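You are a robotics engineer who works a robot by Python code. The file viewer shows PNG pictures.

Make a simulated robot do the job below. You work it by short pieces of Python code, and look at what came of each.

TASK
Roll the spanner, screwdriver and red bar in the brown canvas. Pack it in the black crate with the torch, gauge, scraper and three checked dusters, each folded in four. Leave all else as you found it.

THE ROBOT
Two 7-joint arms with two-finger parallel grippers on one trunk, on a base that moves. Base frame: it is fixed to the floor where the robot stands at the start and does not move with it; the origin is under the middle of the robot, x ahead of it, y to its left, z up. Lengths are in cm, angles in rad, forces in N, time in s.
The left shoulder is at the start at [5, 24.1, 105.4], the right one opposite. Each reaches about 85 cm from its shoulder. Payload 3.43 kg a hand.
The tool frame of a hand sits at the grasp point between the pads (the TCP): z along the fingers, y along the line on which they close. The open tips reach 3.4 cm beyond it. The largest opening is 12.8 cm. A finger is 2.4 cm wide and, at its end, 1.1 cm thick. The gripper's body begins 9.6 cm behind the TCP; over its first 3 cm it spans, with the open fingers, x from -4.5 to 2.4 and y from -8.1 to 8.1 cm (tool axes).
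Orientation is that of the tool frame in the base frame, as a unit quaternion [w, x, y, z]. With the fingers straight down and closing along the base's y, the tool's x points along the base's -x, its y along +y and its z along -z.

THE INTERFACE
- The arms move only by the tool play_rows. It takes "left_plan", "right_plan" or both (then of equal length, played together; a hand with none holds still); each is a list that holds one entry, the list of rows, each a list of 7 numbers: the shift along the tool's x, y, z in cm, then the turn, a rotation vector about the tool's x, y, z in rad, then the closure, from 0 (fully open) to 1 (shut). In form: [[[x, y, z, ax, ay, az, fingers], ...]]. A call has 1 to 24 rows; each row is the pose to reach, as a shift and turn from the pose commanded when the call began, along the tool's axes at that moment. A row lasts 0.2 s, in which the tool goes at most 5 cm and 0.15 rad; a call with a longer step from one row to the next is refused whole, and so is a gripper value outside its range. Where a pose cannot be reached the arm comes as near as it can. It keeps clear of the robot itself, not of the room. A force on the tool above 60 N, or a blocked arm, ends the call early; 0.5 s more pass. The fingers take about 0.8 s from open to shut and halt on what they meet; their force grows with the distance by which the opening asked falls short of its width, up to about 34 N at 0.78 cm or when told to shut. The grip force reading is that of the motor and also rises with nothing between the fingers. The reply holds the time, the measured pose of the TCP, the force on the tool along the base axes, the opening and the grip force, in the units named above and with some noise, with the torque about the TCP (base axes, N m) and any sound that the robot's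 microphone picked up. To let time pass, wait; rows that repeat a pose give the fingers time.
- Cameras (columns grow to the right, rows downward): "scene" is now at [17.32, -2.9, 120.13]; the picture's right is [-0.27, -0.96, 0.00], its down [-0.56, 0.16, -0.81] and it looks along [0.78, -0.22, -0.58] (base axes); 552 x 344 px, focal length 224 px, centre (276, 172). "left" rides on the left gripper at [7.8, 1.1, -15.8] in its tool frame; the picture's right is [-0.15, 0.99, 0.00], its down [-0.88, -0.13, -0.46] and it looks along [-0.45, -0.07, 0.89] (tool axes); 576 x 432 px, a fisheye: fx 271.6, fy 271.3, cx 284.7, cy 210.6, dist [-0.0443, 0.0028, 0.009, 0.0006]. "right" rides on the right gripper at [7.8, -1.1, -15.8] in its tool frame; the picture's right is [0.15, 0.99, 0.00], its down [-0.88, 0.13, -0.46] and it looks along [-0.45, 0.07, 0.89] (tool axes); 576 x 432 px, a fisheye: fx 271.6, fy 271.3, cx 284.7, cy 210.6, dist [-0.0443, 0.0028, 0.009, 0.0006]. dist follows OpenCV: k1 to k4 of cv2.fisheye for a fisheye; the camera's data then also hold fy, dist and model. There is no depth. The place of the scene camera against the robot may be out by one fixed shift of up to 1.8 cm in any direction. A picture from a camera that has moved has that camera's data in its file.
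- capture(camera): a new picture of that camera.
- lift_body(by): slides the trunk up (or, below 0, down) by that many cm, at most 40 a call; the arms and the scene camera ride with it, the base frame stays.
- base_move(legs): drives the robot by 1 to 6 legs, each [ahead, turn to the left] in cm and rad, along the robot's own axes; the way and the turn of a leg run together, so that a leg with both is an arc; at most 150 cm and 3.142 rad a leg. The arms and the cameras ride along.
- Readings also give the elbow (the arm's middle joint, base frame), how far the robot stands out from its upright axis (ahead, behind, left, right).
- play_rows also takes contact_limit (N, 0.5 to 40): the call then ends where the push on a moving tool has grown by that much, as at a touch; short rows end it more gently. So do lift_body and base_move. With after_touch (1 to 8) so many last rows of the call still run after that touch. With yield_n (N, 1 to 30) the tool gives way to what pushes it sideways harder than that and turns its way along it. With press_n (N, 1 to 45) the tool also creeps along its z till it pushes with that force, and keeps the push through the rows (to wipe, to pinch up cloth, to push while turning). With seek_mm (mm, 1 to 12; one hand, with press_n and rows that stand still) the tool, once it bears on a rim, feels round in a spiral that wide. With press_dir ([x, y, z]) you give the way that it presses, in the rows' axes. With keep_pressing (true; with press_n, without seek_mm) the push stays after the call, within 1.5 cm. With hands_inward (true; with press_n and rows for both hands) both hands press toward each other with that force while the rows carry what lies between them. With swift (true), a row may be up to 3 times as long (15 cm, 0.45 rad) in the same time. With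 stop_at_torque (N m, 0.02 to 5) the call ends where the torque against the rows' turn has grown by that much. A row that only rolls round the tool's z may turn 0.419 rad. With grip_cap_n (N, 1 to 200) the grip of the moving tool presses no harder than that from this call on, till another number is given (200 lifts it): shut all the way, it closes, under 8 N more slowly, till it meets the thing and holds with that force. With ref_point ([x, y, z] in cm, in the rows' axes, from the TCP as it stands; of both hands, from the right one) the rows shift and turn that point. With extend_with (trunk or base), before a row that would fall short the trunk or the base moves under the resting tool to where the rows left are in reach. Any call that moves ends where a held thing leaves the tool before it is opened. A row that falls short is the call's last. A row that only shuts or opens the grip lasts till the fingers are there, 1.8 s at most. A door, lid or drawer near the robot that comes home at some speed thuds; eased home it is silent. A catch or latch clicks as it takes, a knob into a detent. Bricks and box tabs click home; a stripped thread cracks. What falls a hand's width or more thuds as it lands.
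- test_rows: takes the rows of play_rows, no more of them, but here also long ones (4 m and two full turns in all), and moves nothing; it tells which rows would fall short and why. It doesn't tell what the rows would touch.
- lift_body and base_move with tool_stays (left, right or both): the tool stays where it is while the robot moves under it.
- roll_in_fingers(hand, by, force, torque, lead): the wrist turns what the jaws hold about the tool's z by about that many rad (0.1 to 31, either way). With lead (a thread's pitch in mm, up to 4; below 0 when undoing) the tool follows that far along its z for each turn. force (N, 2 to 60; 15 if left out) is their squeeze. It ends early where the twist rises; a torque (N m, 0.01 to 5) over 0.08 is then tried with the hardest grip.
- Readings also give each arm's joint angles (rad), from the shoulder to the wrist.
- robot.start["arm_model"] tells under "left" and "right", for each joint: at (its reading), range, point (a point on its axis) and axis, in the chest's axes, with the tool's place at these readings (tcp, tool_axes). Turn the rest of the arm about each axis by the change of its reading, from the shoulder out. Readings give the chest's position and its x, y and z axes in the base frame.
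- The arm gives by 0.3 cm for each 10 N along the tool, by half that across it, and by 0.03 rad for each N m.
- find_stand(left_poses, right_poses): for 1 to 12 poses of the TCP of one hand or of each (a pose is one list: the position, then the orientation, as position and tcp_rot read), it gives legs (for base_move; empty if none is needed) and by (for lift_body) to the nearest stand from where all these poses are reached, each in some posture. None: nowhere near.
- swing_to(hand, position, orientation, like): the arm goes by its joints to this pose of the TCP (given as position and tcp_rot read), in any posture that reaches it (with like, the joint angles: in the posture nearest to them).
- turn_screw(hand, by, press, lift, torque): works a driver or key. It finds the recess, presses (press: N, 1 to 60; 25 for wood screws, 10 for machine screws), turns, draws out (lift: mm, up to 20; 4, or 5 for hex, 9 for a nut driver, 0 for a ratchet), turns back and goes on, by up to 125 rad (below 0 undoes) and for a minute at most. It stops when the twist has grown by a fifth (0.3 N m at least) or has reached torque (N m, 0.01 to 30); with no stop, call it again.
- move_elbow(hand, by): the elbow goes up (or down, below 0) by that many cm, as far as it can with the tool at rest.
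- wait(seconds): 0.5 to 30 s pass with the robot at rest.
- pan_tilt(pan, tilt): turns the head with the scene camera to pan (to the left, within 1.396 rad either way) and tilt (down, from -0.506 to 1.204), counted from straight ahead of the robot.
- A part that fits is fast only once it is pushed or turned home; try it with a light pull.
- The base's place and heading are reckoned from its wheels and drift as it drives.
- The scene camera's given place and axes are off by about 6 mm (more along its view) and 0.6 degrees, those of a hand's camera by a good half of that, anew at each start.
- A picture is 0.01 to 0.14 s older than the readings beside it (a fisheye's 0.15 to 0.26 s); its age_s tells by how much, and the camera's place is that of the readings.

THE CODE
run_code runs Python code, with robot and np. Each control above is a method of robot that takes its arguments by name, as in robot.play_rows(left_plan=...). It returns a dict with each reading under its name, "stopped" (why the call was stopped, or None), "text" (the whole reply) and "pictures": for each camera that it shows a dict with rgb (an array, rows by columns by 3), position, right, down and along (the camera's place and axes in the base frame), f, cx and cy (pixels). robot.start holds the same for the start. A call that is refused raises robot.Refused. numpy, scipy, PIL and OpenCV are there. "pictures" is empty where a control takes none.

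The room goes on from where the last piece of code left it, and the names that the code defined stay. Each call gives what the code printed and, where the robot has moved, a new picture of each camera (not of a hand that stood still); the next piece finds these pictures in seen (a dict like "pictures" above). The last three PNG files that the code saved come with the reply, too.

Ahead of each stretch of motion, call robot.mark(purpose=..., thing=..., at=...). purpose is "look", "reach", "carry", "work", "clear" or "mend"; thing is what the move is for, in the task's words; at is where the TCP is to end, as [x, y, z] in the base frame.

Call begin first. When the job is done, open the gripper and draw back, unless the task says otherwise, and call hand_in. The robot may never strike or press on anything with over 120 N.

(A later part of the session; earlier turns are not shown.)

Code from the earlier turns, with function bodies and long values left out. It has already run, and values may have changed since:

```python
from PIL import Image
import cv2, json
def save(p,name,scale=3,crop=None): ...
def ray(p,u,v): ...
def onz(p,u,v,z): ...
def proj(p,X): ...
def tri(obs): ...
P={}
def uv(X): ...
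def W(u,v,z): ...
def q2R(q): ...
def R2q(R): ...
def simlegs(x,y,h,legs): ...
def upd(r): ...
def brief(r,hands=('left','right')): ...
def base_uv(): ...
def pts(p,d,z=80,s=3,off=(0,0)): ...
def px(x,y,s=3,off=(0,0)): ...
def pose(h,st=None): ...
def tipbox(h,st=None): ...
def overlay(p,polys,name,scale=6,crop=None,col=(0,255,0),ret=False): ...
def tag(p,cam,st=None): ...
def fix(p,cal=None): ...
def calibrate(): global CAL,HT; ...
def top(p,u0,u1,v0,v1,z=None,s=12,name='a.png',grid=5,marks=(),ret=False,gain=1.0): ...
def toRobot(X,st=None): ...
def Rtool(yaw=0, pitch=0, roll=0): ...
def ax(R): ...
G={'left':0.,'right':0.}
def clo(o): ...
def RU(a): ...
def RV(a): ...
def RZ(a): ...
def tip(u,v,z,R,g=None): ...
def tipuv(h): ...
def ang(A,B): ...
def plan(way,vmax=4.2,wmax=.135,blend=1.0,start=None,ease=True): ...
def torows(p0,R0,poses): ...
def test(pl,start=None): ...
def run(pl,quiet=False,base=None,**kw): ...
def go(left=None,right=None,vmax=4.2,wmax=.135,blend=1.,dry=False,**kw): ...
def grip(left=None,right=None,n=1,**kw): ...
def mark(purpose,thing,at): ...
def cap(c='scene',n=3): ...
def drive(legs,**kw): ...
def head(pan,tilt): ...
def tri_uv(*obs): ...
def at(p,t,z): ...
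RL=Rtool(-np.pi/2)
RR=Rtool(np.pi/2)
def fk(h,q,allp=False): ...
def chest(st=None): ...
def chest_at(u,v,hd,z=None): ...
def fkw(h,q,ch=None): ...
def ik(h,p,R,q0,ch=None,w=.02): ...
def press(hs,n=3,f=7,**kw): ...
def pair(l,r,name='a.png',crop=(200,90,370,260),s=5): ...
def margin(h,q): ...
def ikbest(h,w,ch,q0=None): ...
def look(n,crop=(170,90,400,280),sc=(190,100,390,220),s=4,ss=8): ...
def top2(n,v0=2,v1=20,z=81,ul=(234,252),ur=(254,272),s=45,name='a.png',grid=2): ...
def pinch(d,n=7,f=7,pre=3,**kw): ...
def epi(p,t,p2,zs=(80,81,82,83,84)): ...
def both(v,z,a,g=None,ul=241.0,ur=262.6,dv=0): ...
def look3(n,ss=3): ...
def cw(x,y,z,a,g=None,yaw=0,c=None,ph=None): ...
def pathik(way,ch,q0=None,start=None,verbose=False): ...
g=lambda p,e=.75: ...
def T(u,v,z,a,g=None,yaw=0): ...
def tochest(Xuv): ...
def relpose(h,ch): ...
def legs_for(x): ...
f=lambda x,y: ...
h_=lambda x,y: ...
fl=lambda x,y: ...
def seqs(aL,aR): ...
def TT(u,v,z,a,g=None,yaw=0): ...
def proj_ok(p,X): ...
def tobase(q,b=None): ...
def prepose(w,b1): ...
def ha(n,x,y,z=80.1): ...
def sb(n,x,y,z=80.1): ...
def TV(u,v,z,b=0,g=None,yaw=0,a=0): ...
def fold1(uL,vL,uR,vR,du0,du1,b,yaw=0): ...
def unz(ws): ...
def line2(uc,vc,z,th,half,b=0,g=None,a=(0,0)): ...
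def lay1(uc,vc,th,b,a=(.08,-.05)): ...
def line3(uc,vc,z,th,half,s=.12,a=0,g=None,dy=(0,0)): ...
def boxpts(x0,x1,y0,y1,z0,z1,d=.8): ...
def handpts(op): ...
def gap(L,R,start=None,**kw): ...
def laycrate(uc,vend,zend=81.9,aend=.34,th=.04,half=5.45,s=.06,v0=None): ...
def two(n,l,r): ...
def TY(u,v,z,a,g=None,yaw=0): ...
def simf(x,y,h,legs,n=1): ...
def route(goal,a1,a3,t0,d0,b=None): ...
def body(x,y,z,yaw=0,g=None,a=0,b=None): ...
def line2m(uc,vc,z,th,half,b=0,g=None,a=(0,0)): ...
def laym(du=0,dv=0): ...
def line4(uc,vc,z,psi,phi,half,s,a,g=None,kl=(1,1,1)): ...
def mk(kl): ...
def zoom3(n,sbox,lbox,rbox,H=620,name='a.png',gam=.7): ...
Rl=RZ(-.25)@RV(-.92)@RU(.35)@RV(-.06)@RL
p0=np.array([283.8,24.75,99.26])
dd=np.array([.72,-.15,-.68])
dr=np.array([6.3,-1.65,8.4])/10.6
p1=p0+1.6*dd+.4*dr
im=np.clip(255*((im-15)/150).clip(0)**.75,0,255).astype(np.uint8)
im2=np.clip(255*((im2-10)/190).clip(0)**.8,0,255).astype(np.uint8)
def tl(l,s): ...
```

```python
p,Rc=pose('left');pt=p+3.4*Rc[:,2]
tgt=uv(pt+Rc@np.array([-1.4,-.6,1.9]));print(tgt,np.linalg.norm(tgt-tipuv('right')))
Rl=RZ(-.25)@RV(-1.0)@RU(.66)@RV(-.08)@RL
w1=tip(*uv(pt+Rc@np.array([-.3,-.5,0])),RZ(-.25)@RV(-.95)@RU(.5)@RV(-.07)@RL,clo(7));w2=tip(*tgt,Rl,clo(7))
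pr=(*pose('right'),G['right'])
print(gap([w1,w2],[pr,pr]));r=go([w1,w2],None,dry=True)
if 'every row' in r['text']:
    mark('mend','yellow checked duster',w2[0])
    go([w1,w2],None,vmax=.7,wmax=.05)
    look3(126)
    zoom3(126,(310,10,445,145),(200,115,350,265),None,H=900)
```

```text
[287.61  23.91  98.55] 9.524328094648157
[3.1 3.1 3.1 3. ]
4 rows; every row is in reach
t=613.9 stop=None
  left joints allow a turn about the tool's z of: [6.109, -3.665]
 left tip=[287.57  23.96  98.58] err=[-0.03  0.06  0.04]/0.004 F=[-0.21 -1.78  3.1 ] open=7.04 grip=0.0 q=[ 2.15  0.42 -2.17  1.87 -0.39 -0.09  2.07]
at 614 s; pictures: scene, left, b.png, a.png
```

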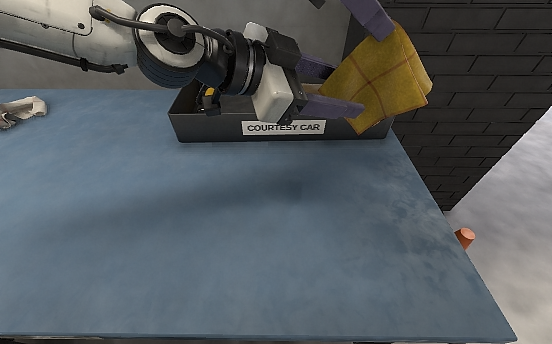

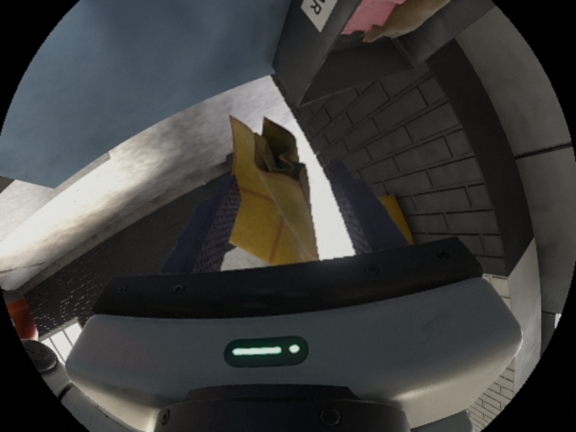

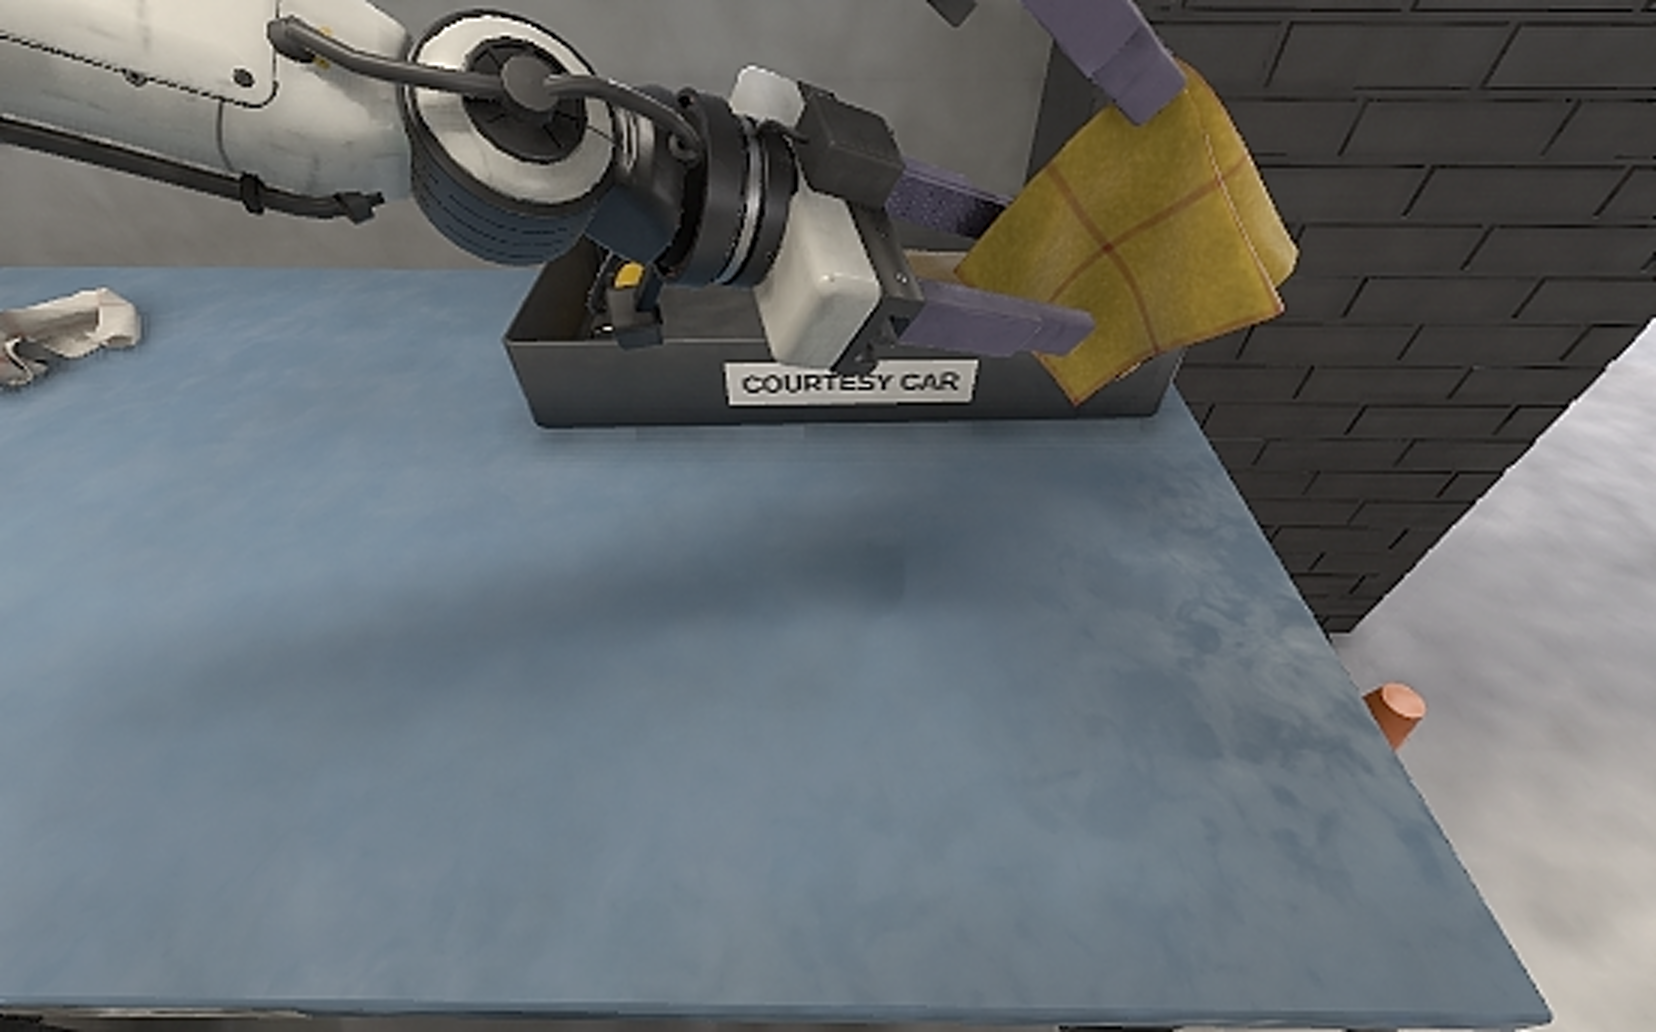

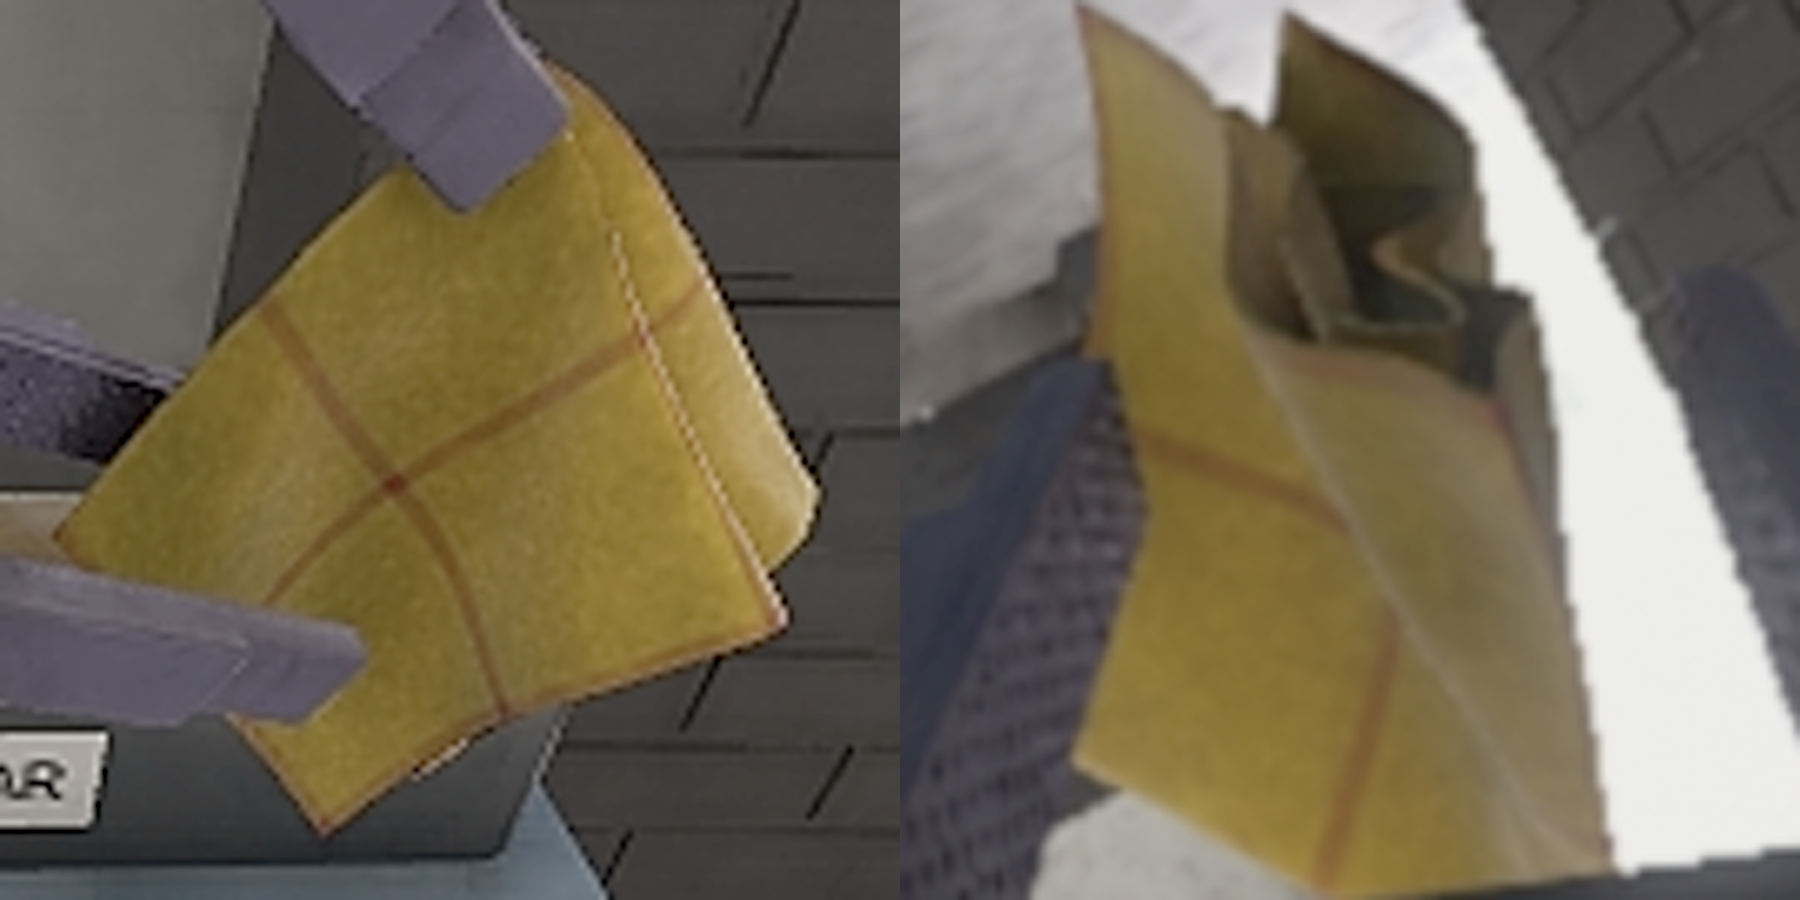

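```python
def tl(n,l,s):
    X,e=tri_uv((P['l%d'%n],(200+(l[0]-900)/6,115+l[1]/6)),(P['s%d'%n],(310+s[0]/6.667,10+s[1]/6.667)));p,R=pose('left');return X,e,np.round((W(*X)-p)@R-[0,0,3.4],2)
print('apex',tl(126,(1495,410),(57,540)))
print('corner',tl(126,(1080,5),(325,833)))
print('inner c',tl(126,(1222,106),(420,775)))
print('cross',tl(126,(1395,590),(395,483)))
p,R=pose('left');q=fix(P['l126'])
for nm,l in dict(apex=(1495,410),in_a=(1455,325),in_b=(1335,322),sh=(1245,320)).items():
    t=(200+(l[0]-900)/6,115+l[1]/6)
    print(nm,[np.round((onz(q,*t,z)-p)@R-[0,0,3.4],1).tolist() for z in(97,98,99)])
```

```text
apex (array([282.55,  23.34,  99.04]), array([0.25, 0.25]), array([ 1.8 ,  1.11, -4.62]))
corner (array([291.5 ,  23.5 ,  90.26]), array([0.18, 0.18]), array([ 5.37, -4.38,  6.07]))
inner c (array([294.35,  25.3 ,  91.63]), array([0.66, 0.66]), array([ 3.17, -3.17,  8.71]))
cross (array([290.3 ,  23.35, 100.59]), array([0.27, 0.27]), array([-3.11, -0.7 ,  1.31]))
apex [[-87.0, 0.4, 216.1], [-47.8, 0.8, 118.5], [-8.6, 1.2, 20.8]]
in_a [[-4.0, 0.6, 14.6], [0.8, 0.9, 0.5], [5.6, 1.2, -13.6]]
in_b [[0.3, -0.8, 2.8], [3.3, 0.1, -6.4], [6.3, 1.0, -15.6]]
sh [[2.0, -1.4, -1.8], [4.3, -0.3, -9.1], [6.6, 0.9, -16.4]]
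at 614 s; pictures: none, as the robot has not moved
```

```python
p,Rc=pose('left')
go([(p+Rc@np.array([0,.3,.5]),Rc,clo(4.5))],None,vmax=.5)
grip(left=1)
look3(127)
zoom3(127,(310,10,445,145),(200,115,350,265),None,H=900)
```

```text
t=614.9 stop=None
  left joints allow a turn about the tool's z of: [6.283, -3.665]
 left tip=[287.92  24.45  98.48] err=[ 0.02  0.01 -0.02]/0.003 F=[ 0.94 -2.32  2.9 ] open=4.64 grip=0.0 q=[ 2.14  0.41 -2.16  1.84 -0.39 -0.07  2.07]
t=616.5 stop=None
  left_mean force: [0.14, -2.53, 3.0]
  right_mean force: [-0.67, 0.47, 0.57]
  left joints allow a turn about the tool's z of: [6.283, -3.665]
 left tip=[287.93  24.45  98.49] err=[0.01 0.   0.01]/0.003 F=[ 1.07 -2.38  3.1 ] open=0.40 grip=33.8 q=[ 2.14  0.41 -2.16  1.84 -0.39 -0.08  2.07]
at 617 s; pictures: scene, left, b.png, a.png
```

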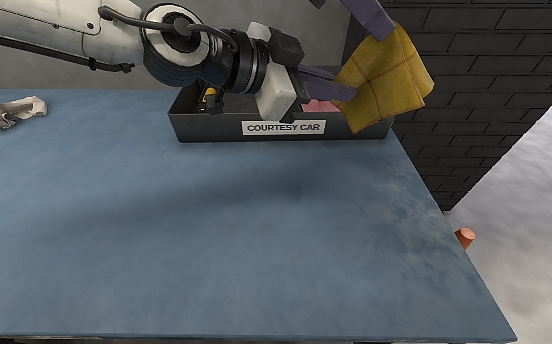

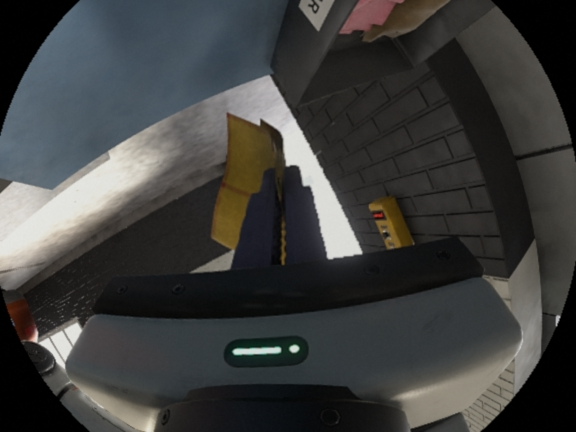

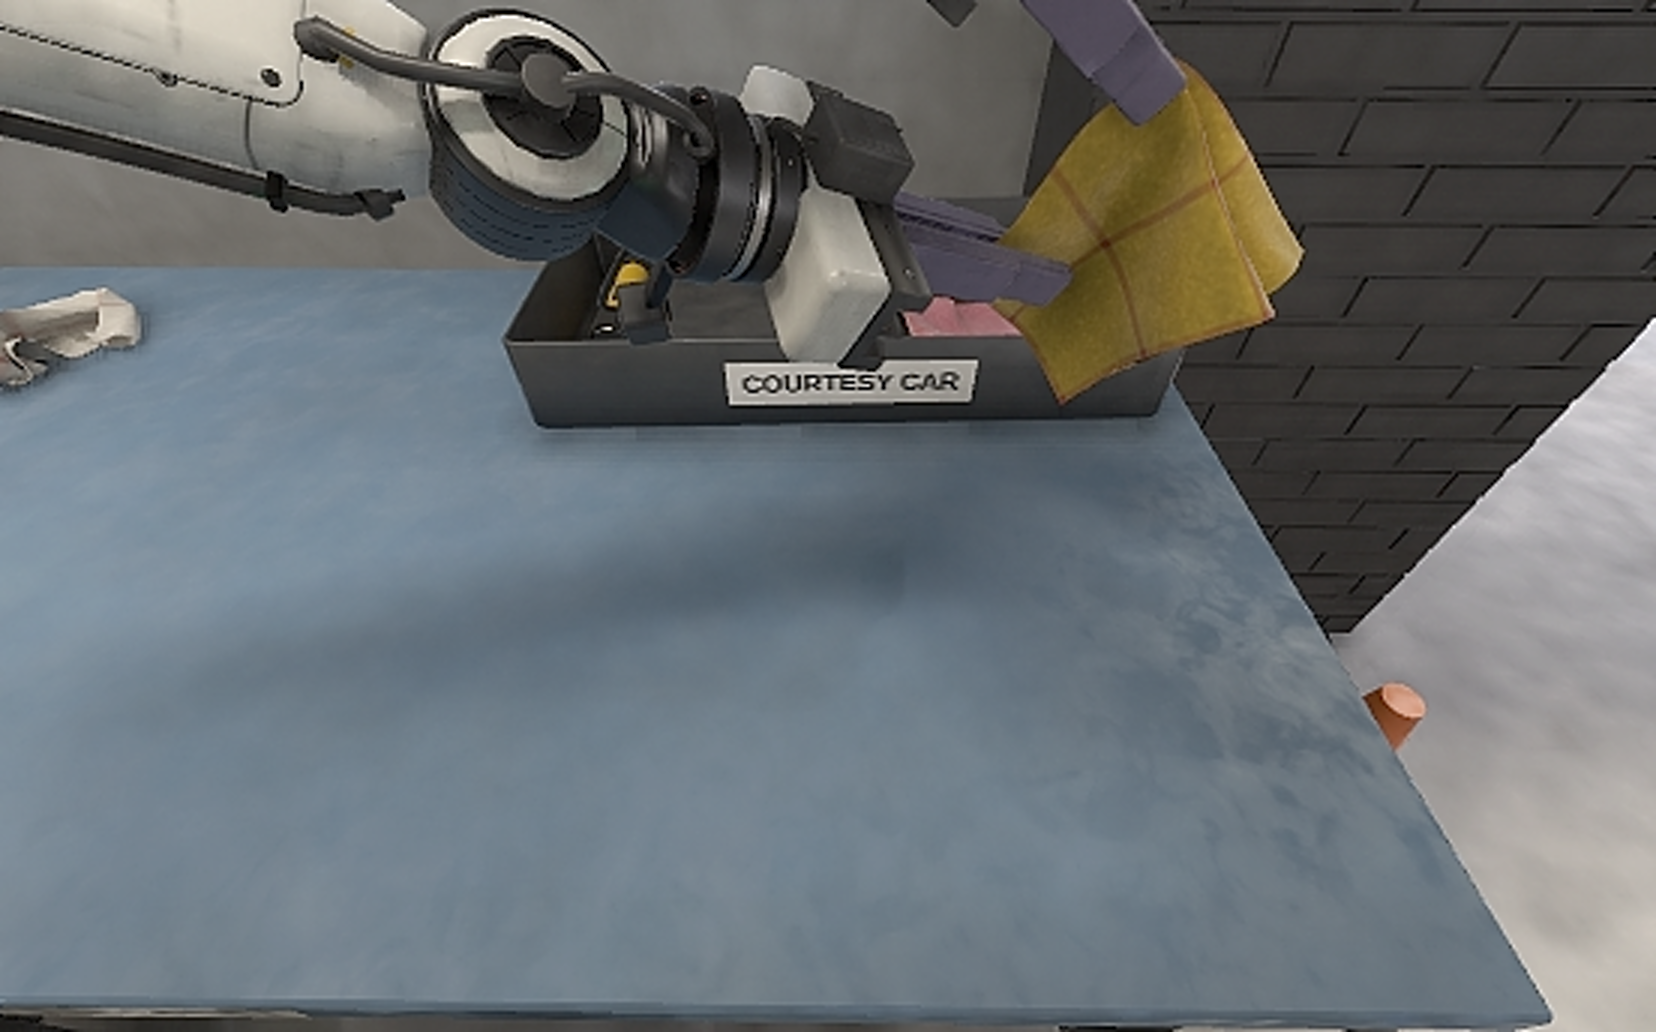

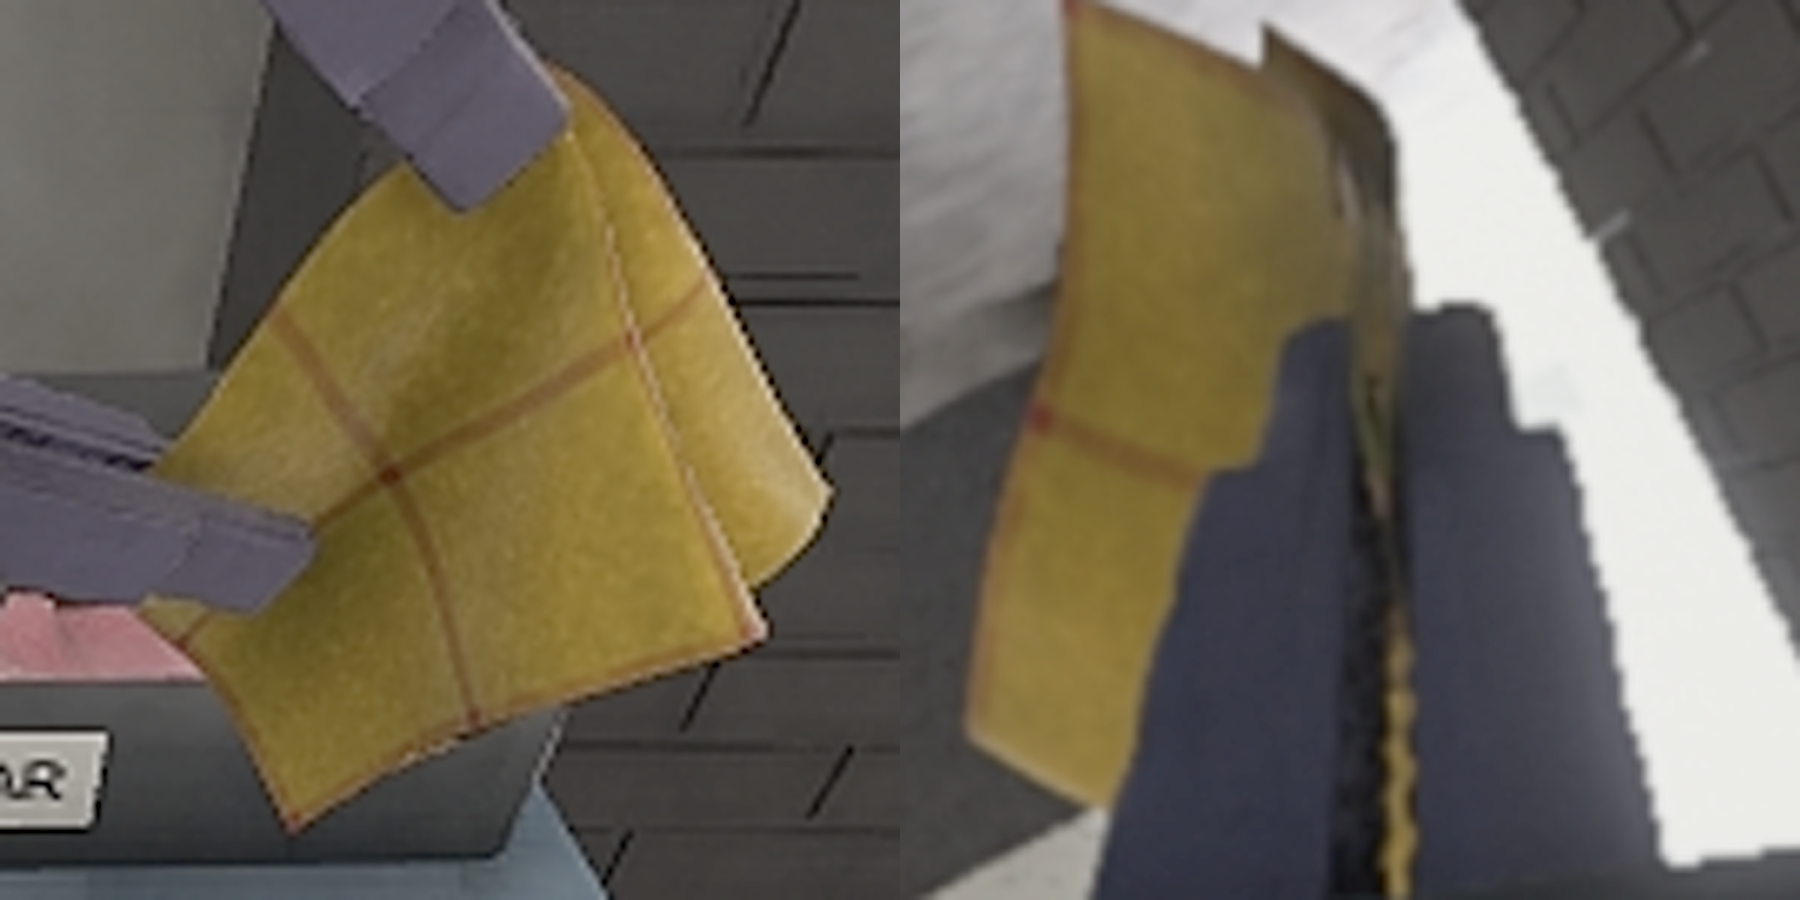

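```python
pl_,Rl_=pose('left');pr_,Rr_=pose('right');tl_=pl_+3.4*Rl_[:,2];tr_=pr_+3.4*Rr_[:,2]
print('L->R in left',(tr_-tl_)@Rl_,' R->L in right',(tl_-tr_)@Rr_)
def pr2(L,R_,yl,bl,al,yr,br,ar,g=None):
    return tip(*L,RZ(yl)@RV(-bl)@RU(al)@RL,g),tip(*R_,RZ(yr)@RV(br)@RU(ar)@RR,g)
upY=[pr2((275.5,30,102),(283.5,30,107.2),-.1,.5,.45,-.05,-.15,.4),pr2((272.6,42,101),(281.3,42.5,105),.05,.3,.7,.05,.05,.75),pr2((272.2,54,93.6),(281,54.5,97.5),.055,.28,.95,.055,.05,1.08)]
dnY=[pr2((272.4,49.5,88),(281.2,49.6,91.8),.03,.26,.72,.055,.05,.8),pr2((272.5,45.3,83.2),(281.3,44.6,86.6),-.05,.22,.55,.055,.05,.52),pr2((272.5,43.8,81.7),(281.3,40.3,81.9),-.18,.14,.48,.055,.06,.27)]
for w in upY+dnY:
    a_=w[0][0]+3.4*w[0][1][:,2];b_=w[1][0]+3.4*w[1][1][:,2];print(np.linalg.norm(a_-b_).round(2),((b_-a_)@w[0][1]).round(1),((a_-b_)@w[1][1]).round(1))
L,R_=unz(upY+dnY);print(gap(L,R_));go(L,R_,dry=True)
print(pathik({'left':L,'right':R_},chest_at(*base_uv())))
```

```text
L->R in left [-9.25  1.21 -1.98]  R->L in right [-8.58  1.11  4.01]
9.54 [-9.5  1.  -0.3] [-8.7  1.9  3.5]
9.59 [-9.5  0.9 -0.9] [-8.5  3.1  3.2]
9.64 [-9.5  1.1 -0.8] [-8.6  3.8  2. ]
9.59 [-9.5  0.8 -1.2] [-8.6  2.8  3.2]
9.46 [-9.4  0.5 -1.3] [-8.6  0.9  3.9]
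9.47 [-9.2 -2.2  0.1] [-8.6 -3.6  1.8]
[2.9 2.9 3.1 3.5 4.1 4.6 4.6 4.2 3.8 3.4 3.  2.7 2.6 2.9 3.4 3.8 4.  3.9 3.5 3.4]
20 rows; every row is in reach
{'left': (np.float64(0.0), 10, array([0.48, 0.29, 0.02, 0.68, 1.74, 1.18, 0.3 ]), array([ 1.82, -0.  , -2.27,  0.75, -0.94,  0.83,  2.01])), 'right': (np.float64(0.0), 14, array([0.51, 0.27, 0.3 , 0.65, 1.12, 0.15, 0.24]), array([ 1.77,  0.03, -2.02,  0.69, -1.2 ,  1.2 ,  2.15]))}
at 617 s; pictures: scene
```

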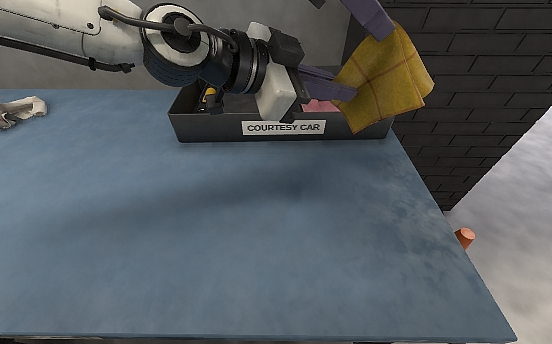

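```python
upY=[pr2((277.5,29,101.5),(284.5,29,108),-.1,.55,.5,-.08,-.3,.42),pr2((272.6,42,101),(281.3,42.5,105),.05,.22,.7,.05,.05,.75),pr2((272.2,54,94),(281,54.5,97.9),.055,.2,.92,.055,.05,1.06)]
dnY=[pr2((272.4,49.7,88.2),(281.2,49.8,92),.03,.19,.72,.055,.05,.8),pr2((272.5,45.3,83.2),(281.3,44.6,86.6),-.05,.16,.55,.055,.05,.52),pr2((272.5,43.8,81.7),(281.3,40.3,81.9),-.16,.1,.48,.055,.06,.27)]
L,R_=unz(upY+dnY);gp=gap(L,R_);print(gp);r=go(L,R_,dry=True)
if 'every row' in r['text'] and gp.min()>1.3:
    mark('carry','yellow checked duster',dnY[-1][1][0])
    L,R_=unz(upY);go(L,R_,vmax=2.6,wmax=.1)
    look3(128)
```

```text
[2.8 2.7 2.8 3.  3.2 3.1 2.9 2.8 2.7 2.4 2.1 1.9 2.2 2.6 3.  3.3 3.2 2.9 2.8]
19 rows; every row is in reach
t=620.8 stop=None
  left joints allow a turn about the tool's z of: [5.585, -0.349]
  right joints allow a turn about the tool's z of: [0.349, -2.618]
 left tip=[272.2   53.98  93.94] err=[ 0.   -0.01 -0.05]/0.006 F=[ 3.15 -0.77  1.1 ] open=0.40 grip=34.1 q=[ 1.82 -0.11 -2.17  0.54 -1.47  0.68  2.55]
 right tip=[280.82  54.44  97.77] err=[-0.14 -0.05 -0.12]/0.011 F=[-3.6  -1.51  2.1 ] open=0.32 grip=30.5 q=[ 1.9   0.04 -2.13  0.8  -1.82  0.64  2.68]
at 621 s; pictures: scene, right, left, b.png, a.png
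```

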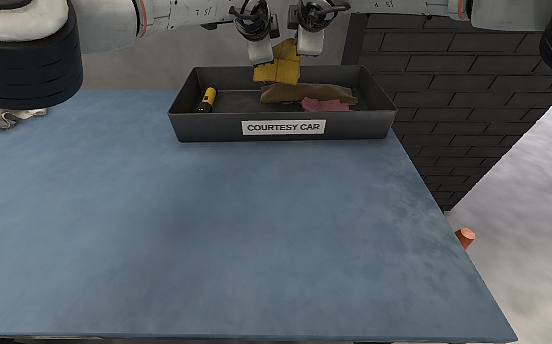

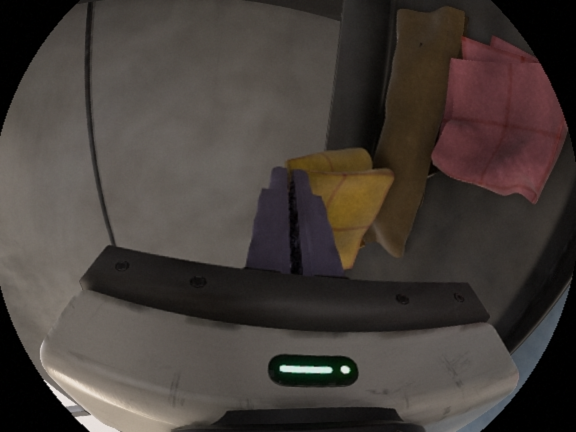

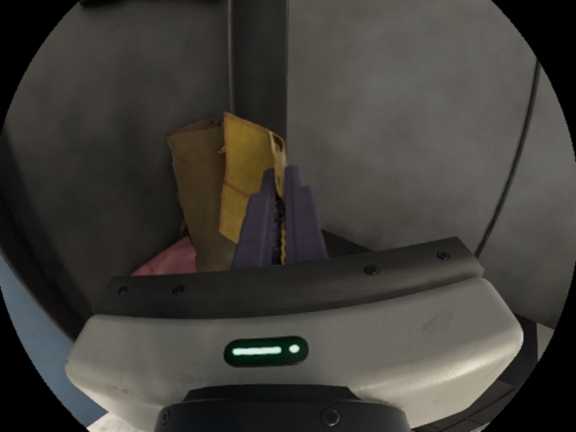

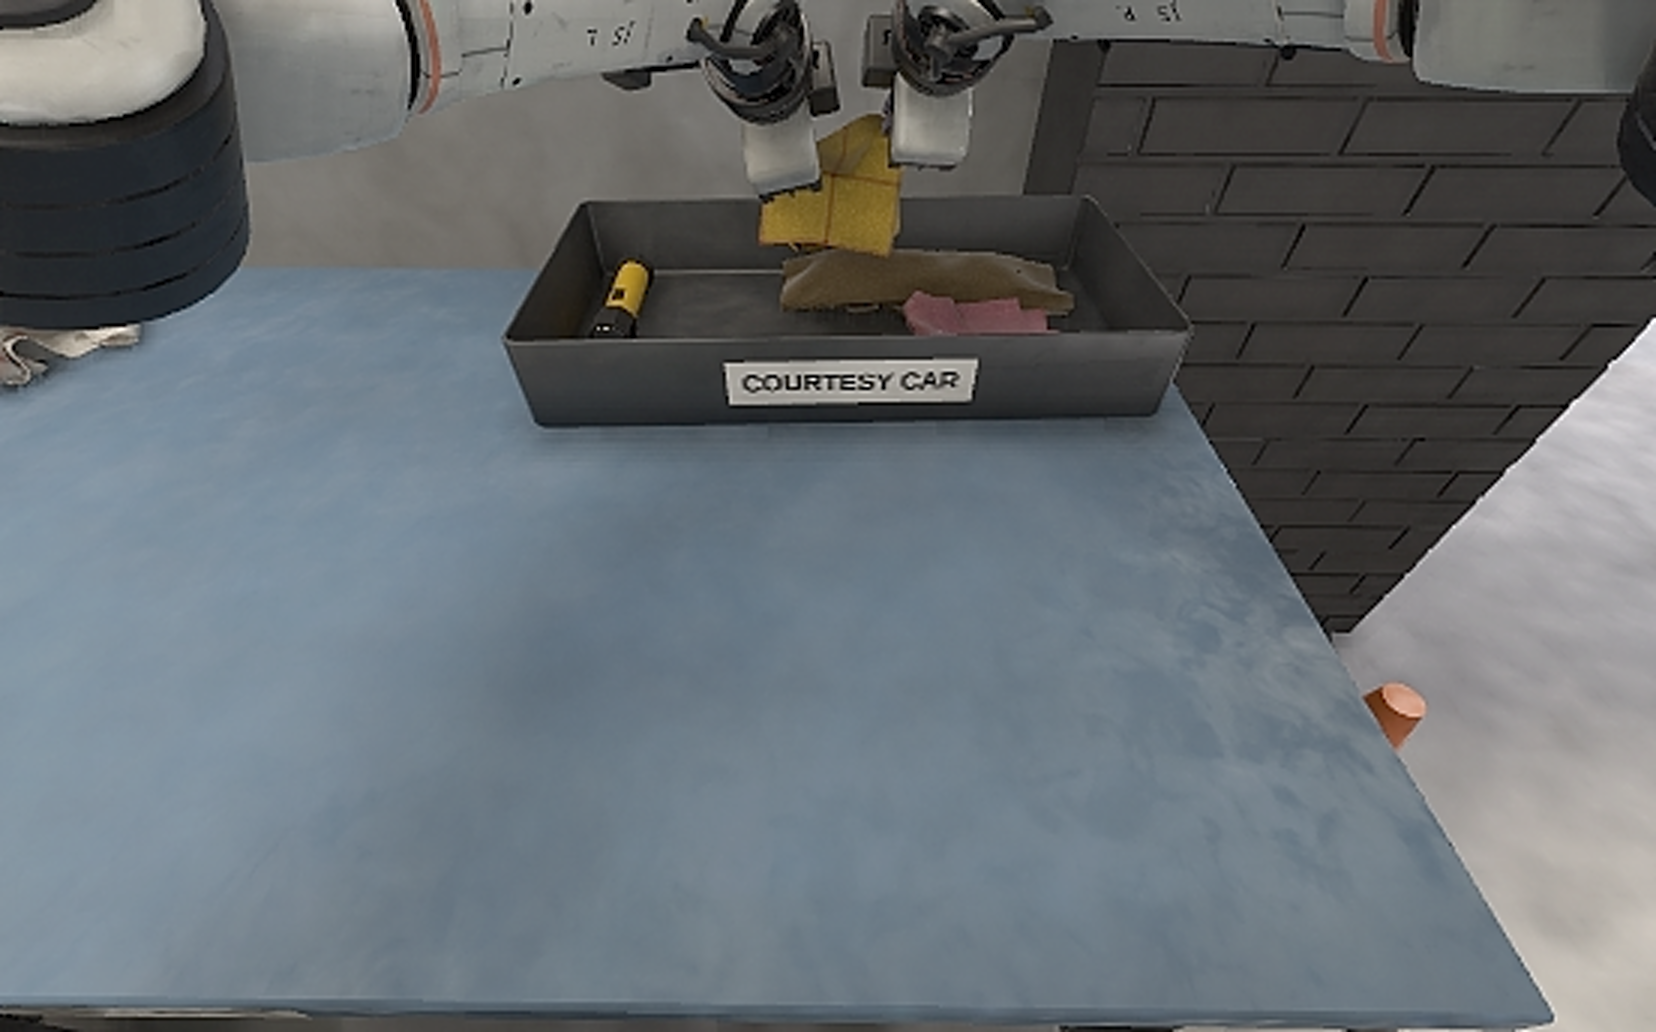

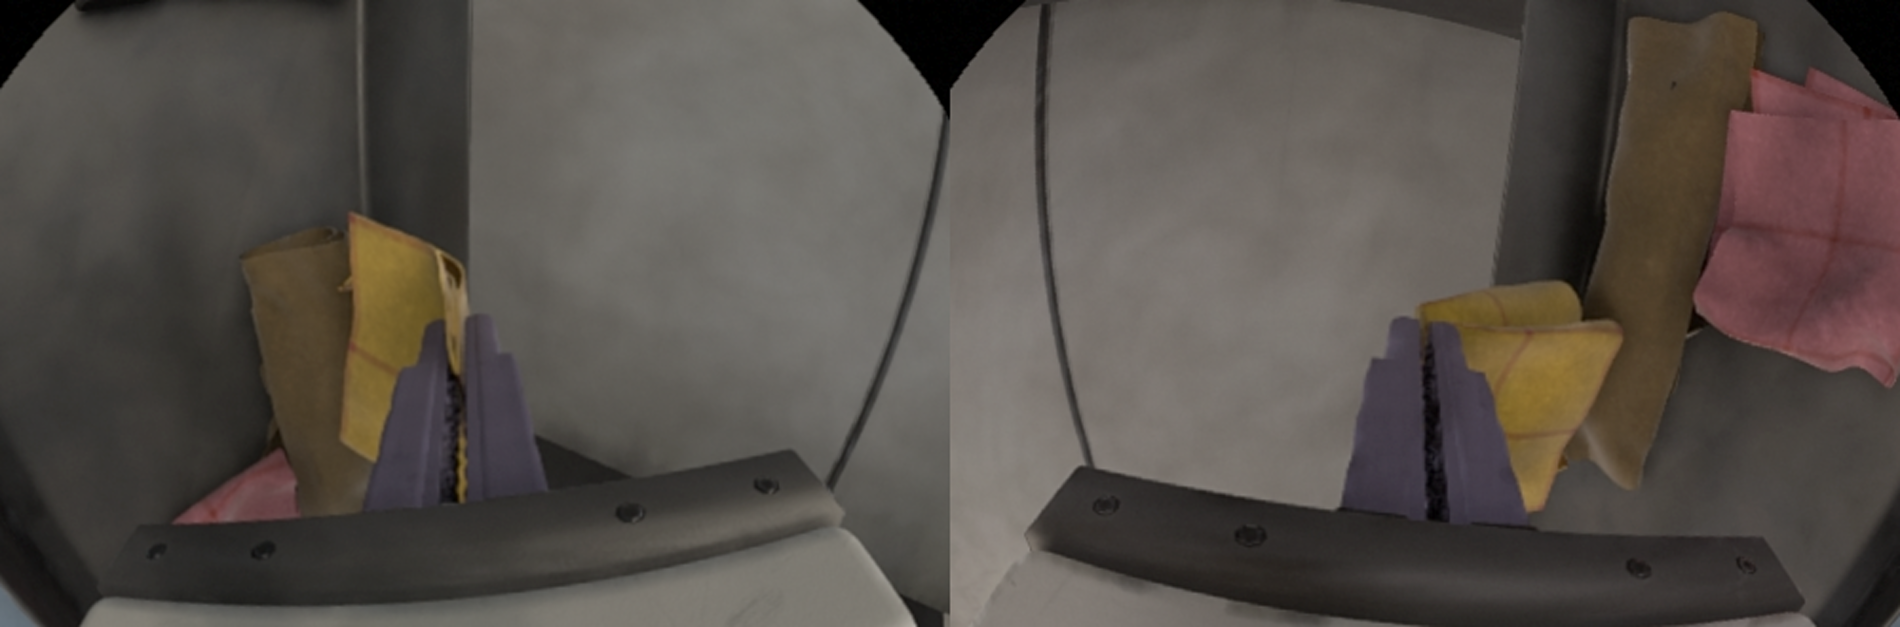

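```python
dnY=[pr2((272.6,50,88.3),(281.1,50.1,92),.03,.19,.72,.055,.05,.8),pr2((272.7,45.3,83.2),(281.2,44.6,86.6),-.05,.16,.55,.055,.05,.52),pr2((272.7,43.7,81.7),(281.3,40.3,81.9),-.16,.1,.48,.055,.06,.27)]
L,R_=unz(dnY);go(L,R_,vmax=1.5,wmax=.08,blend=.6)
look3(129)
a=top(P['l129'],261,287,35,59,z=81.5,s=36,grid=2,ret=True,gain=1.3);b=top(P['r129'],261,287,35,59,z=81.5,s=36,grid=2,ret=True,gain=1.3)
Image.fromarray(np.hstack([a,b])).save('b.png')
```

```text
t=624.7 stop=None
  left joints allow a turn about the tool's z of: [5.061, -0.873]
  right joints allow a turn about the tool's z of: [0.873, -5.061]
 left tip=[272.72  43.74  81.89] err=[0.03 0.   0.17]/0.016 F=[ 2.54 -0.57  5.7 ] open=0.44 grip=33.7 q=[ 1.75  0.02 -2.03  0.74 -1.28  0.93  2.12]
 right tip=[281.22  40.34  82.03] err=[-0.09  0.03  0.13]/0.005 F=[-3.19  0.87  3.3 ] open=0.28 grip=30.6 q=[ 1.72 -0.01 -1.91  0.59 -1.3   1.25  2.12]
at 625 s; pictures: scene, right, left, a.png, b.png
```

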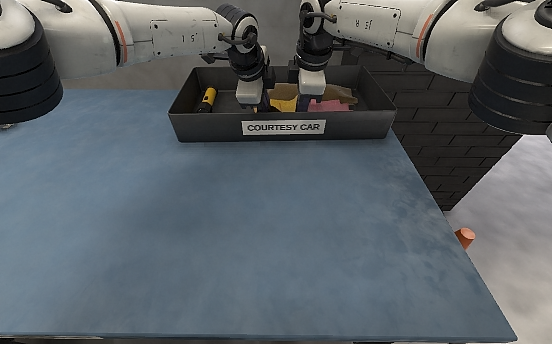

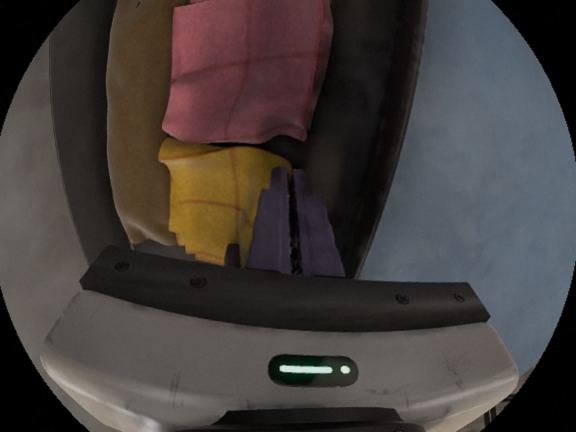

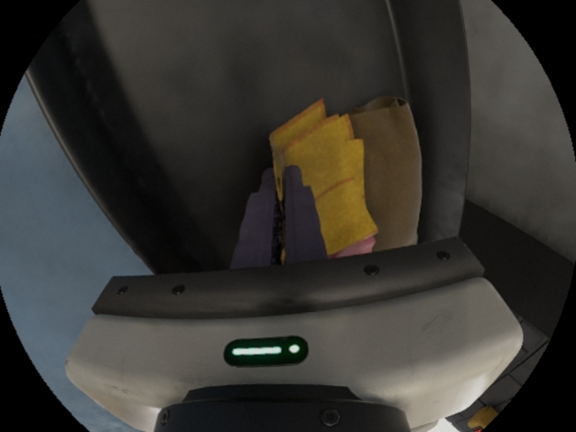

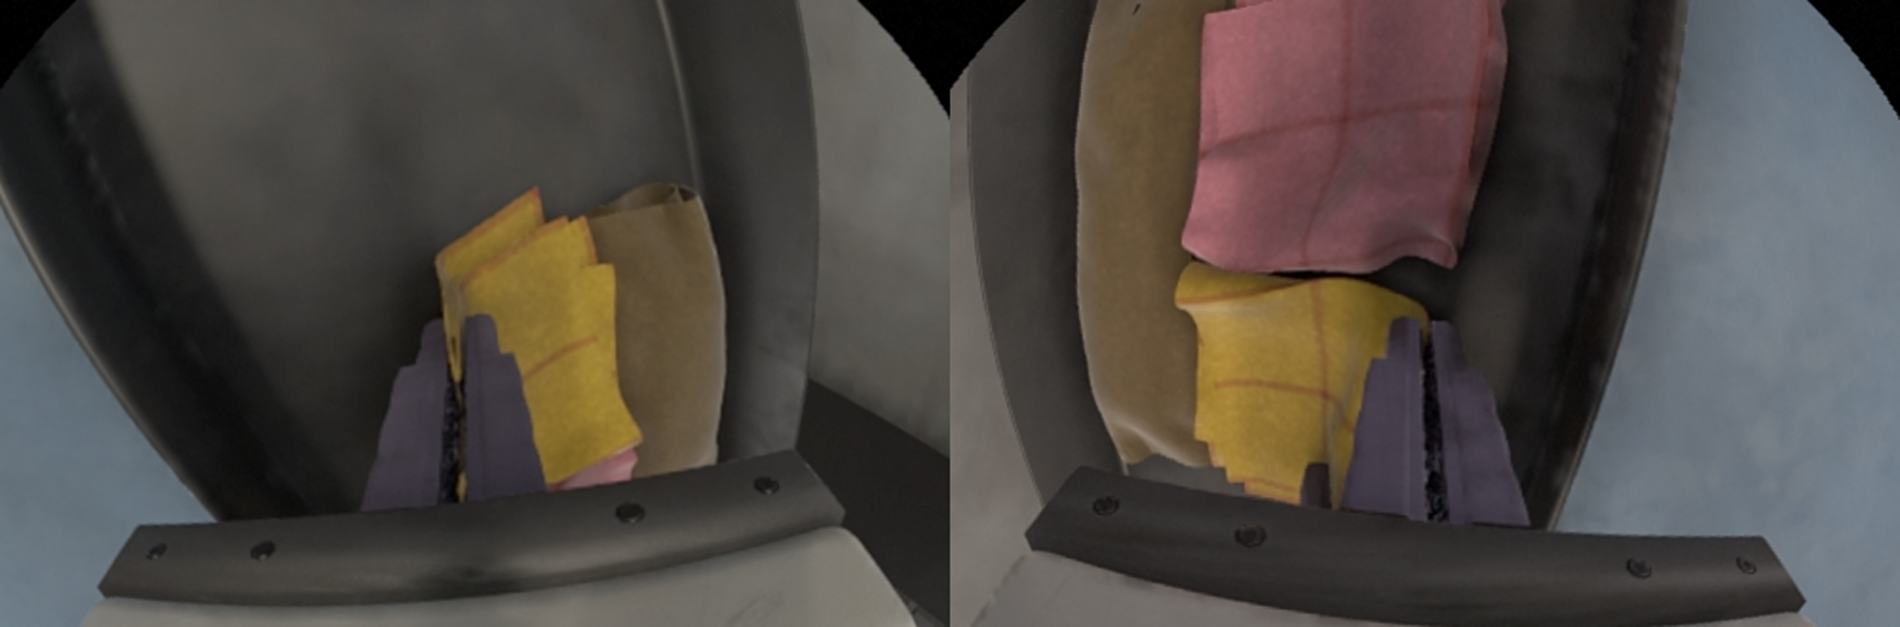

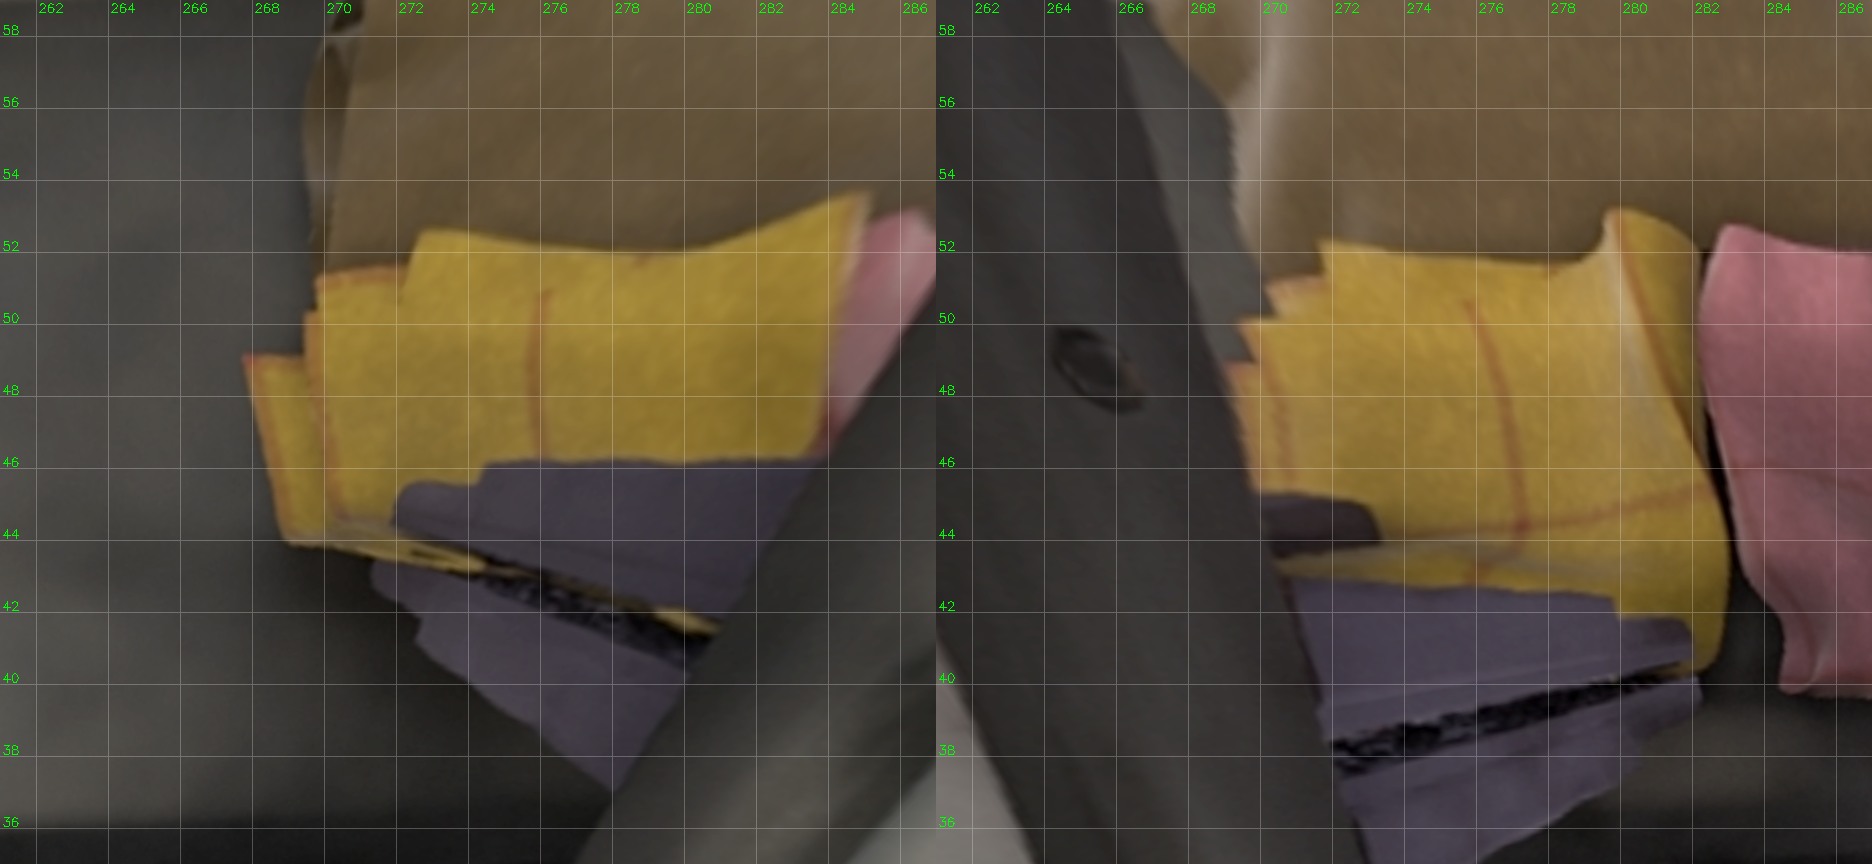

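```python
g_=clo(2.3)
rel=[pr2((272.3,41.4,84.6),(281.6,39.9,84.6),-.16,.1,.42,.055,.06,.27,g_),pr2((270.5,39.5,91),(283.5,38.5,91),-.1,.1,.35,.055,.08,.27,g_),pr2((266,34,97),(289,35,97),-.05,.1,.3,.055,.08,.3,g_)]
L,R_=unz(rel);print(gap(L,R_))
mark('clear','yellow checked duster',L[-1][0])
grip(left=g_,right=g_)
go(L,R_,vmax=2.2,wmax=.08)
look3(130)
a=top(P['l130'],261,303,34,62,z=81.5,s=23,grid=2,ret=True,gain=1.3);b=top(P['r130'],261,303,34,62,z=81.5,s=23,grid=2,ret=True,gain=1.3)
Image.fromarray(np.hstack([a,b])).save('b.png')
```

```text
[ 2.9  4.2  6.2  9.1 12.7 15.5 16.6]
t=626.1 stop=None
  left_mean force: [-0.17, -1.48, 2.6]
  right_mean force: [-1.81, -0.01, 2.39]
  left joints allow a turn about the tool's z of: [5.061, -0.873]
  right joints allow a turn about the tool's z of: [0.873, -5.061]
 left tip=[272.78  43.75  81.92] err=[ 0.06 -0.01  0.02]/0.008 F=[ 0.06 -1.04  1.7 ] open=2.32 grip=0.1 q=[ 1.75  0.03 -2.04  0.76 -1.29  0.92  2.13]
 right tip=[281.47  40.38  81.91] err=[ 0.24  0.04 -0.12]/0.002 F=[-0.63 -1.19  1.8 ] open=2.28 grip=0.0 q=[ 1.72  0.   -1.91  0.59 -1.3   1.25  2.12]
t=628.8 stop=None
  left joints allow a turn about the tool's z of: [5.236, -0.873]
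  right joints allow a turn about the tool's z of: [0.873, -5.236]
 left tip=[265.8   34.21  96.89] err=[-0.22  0.26 -0.09]/0.018 F=[0.84 0.62 0.1 ] open=2.32 grip=0.0 q=[ 2.08  0.26 -1.94  1.02 -1.12  1.36  2.22]
 right tip=[288.93  34.98  97.11] err=[-0.06 -0.03  0.1 ]/0.004 F=[-2.91  0.12  0.9 ] open=2.28 grip=0.2 q=[ 2.04  0.36 -1.84  1.07 -1.26  1.41  2.22]
at 629 s; pictures: scene, right, left, a.png, b.png
```

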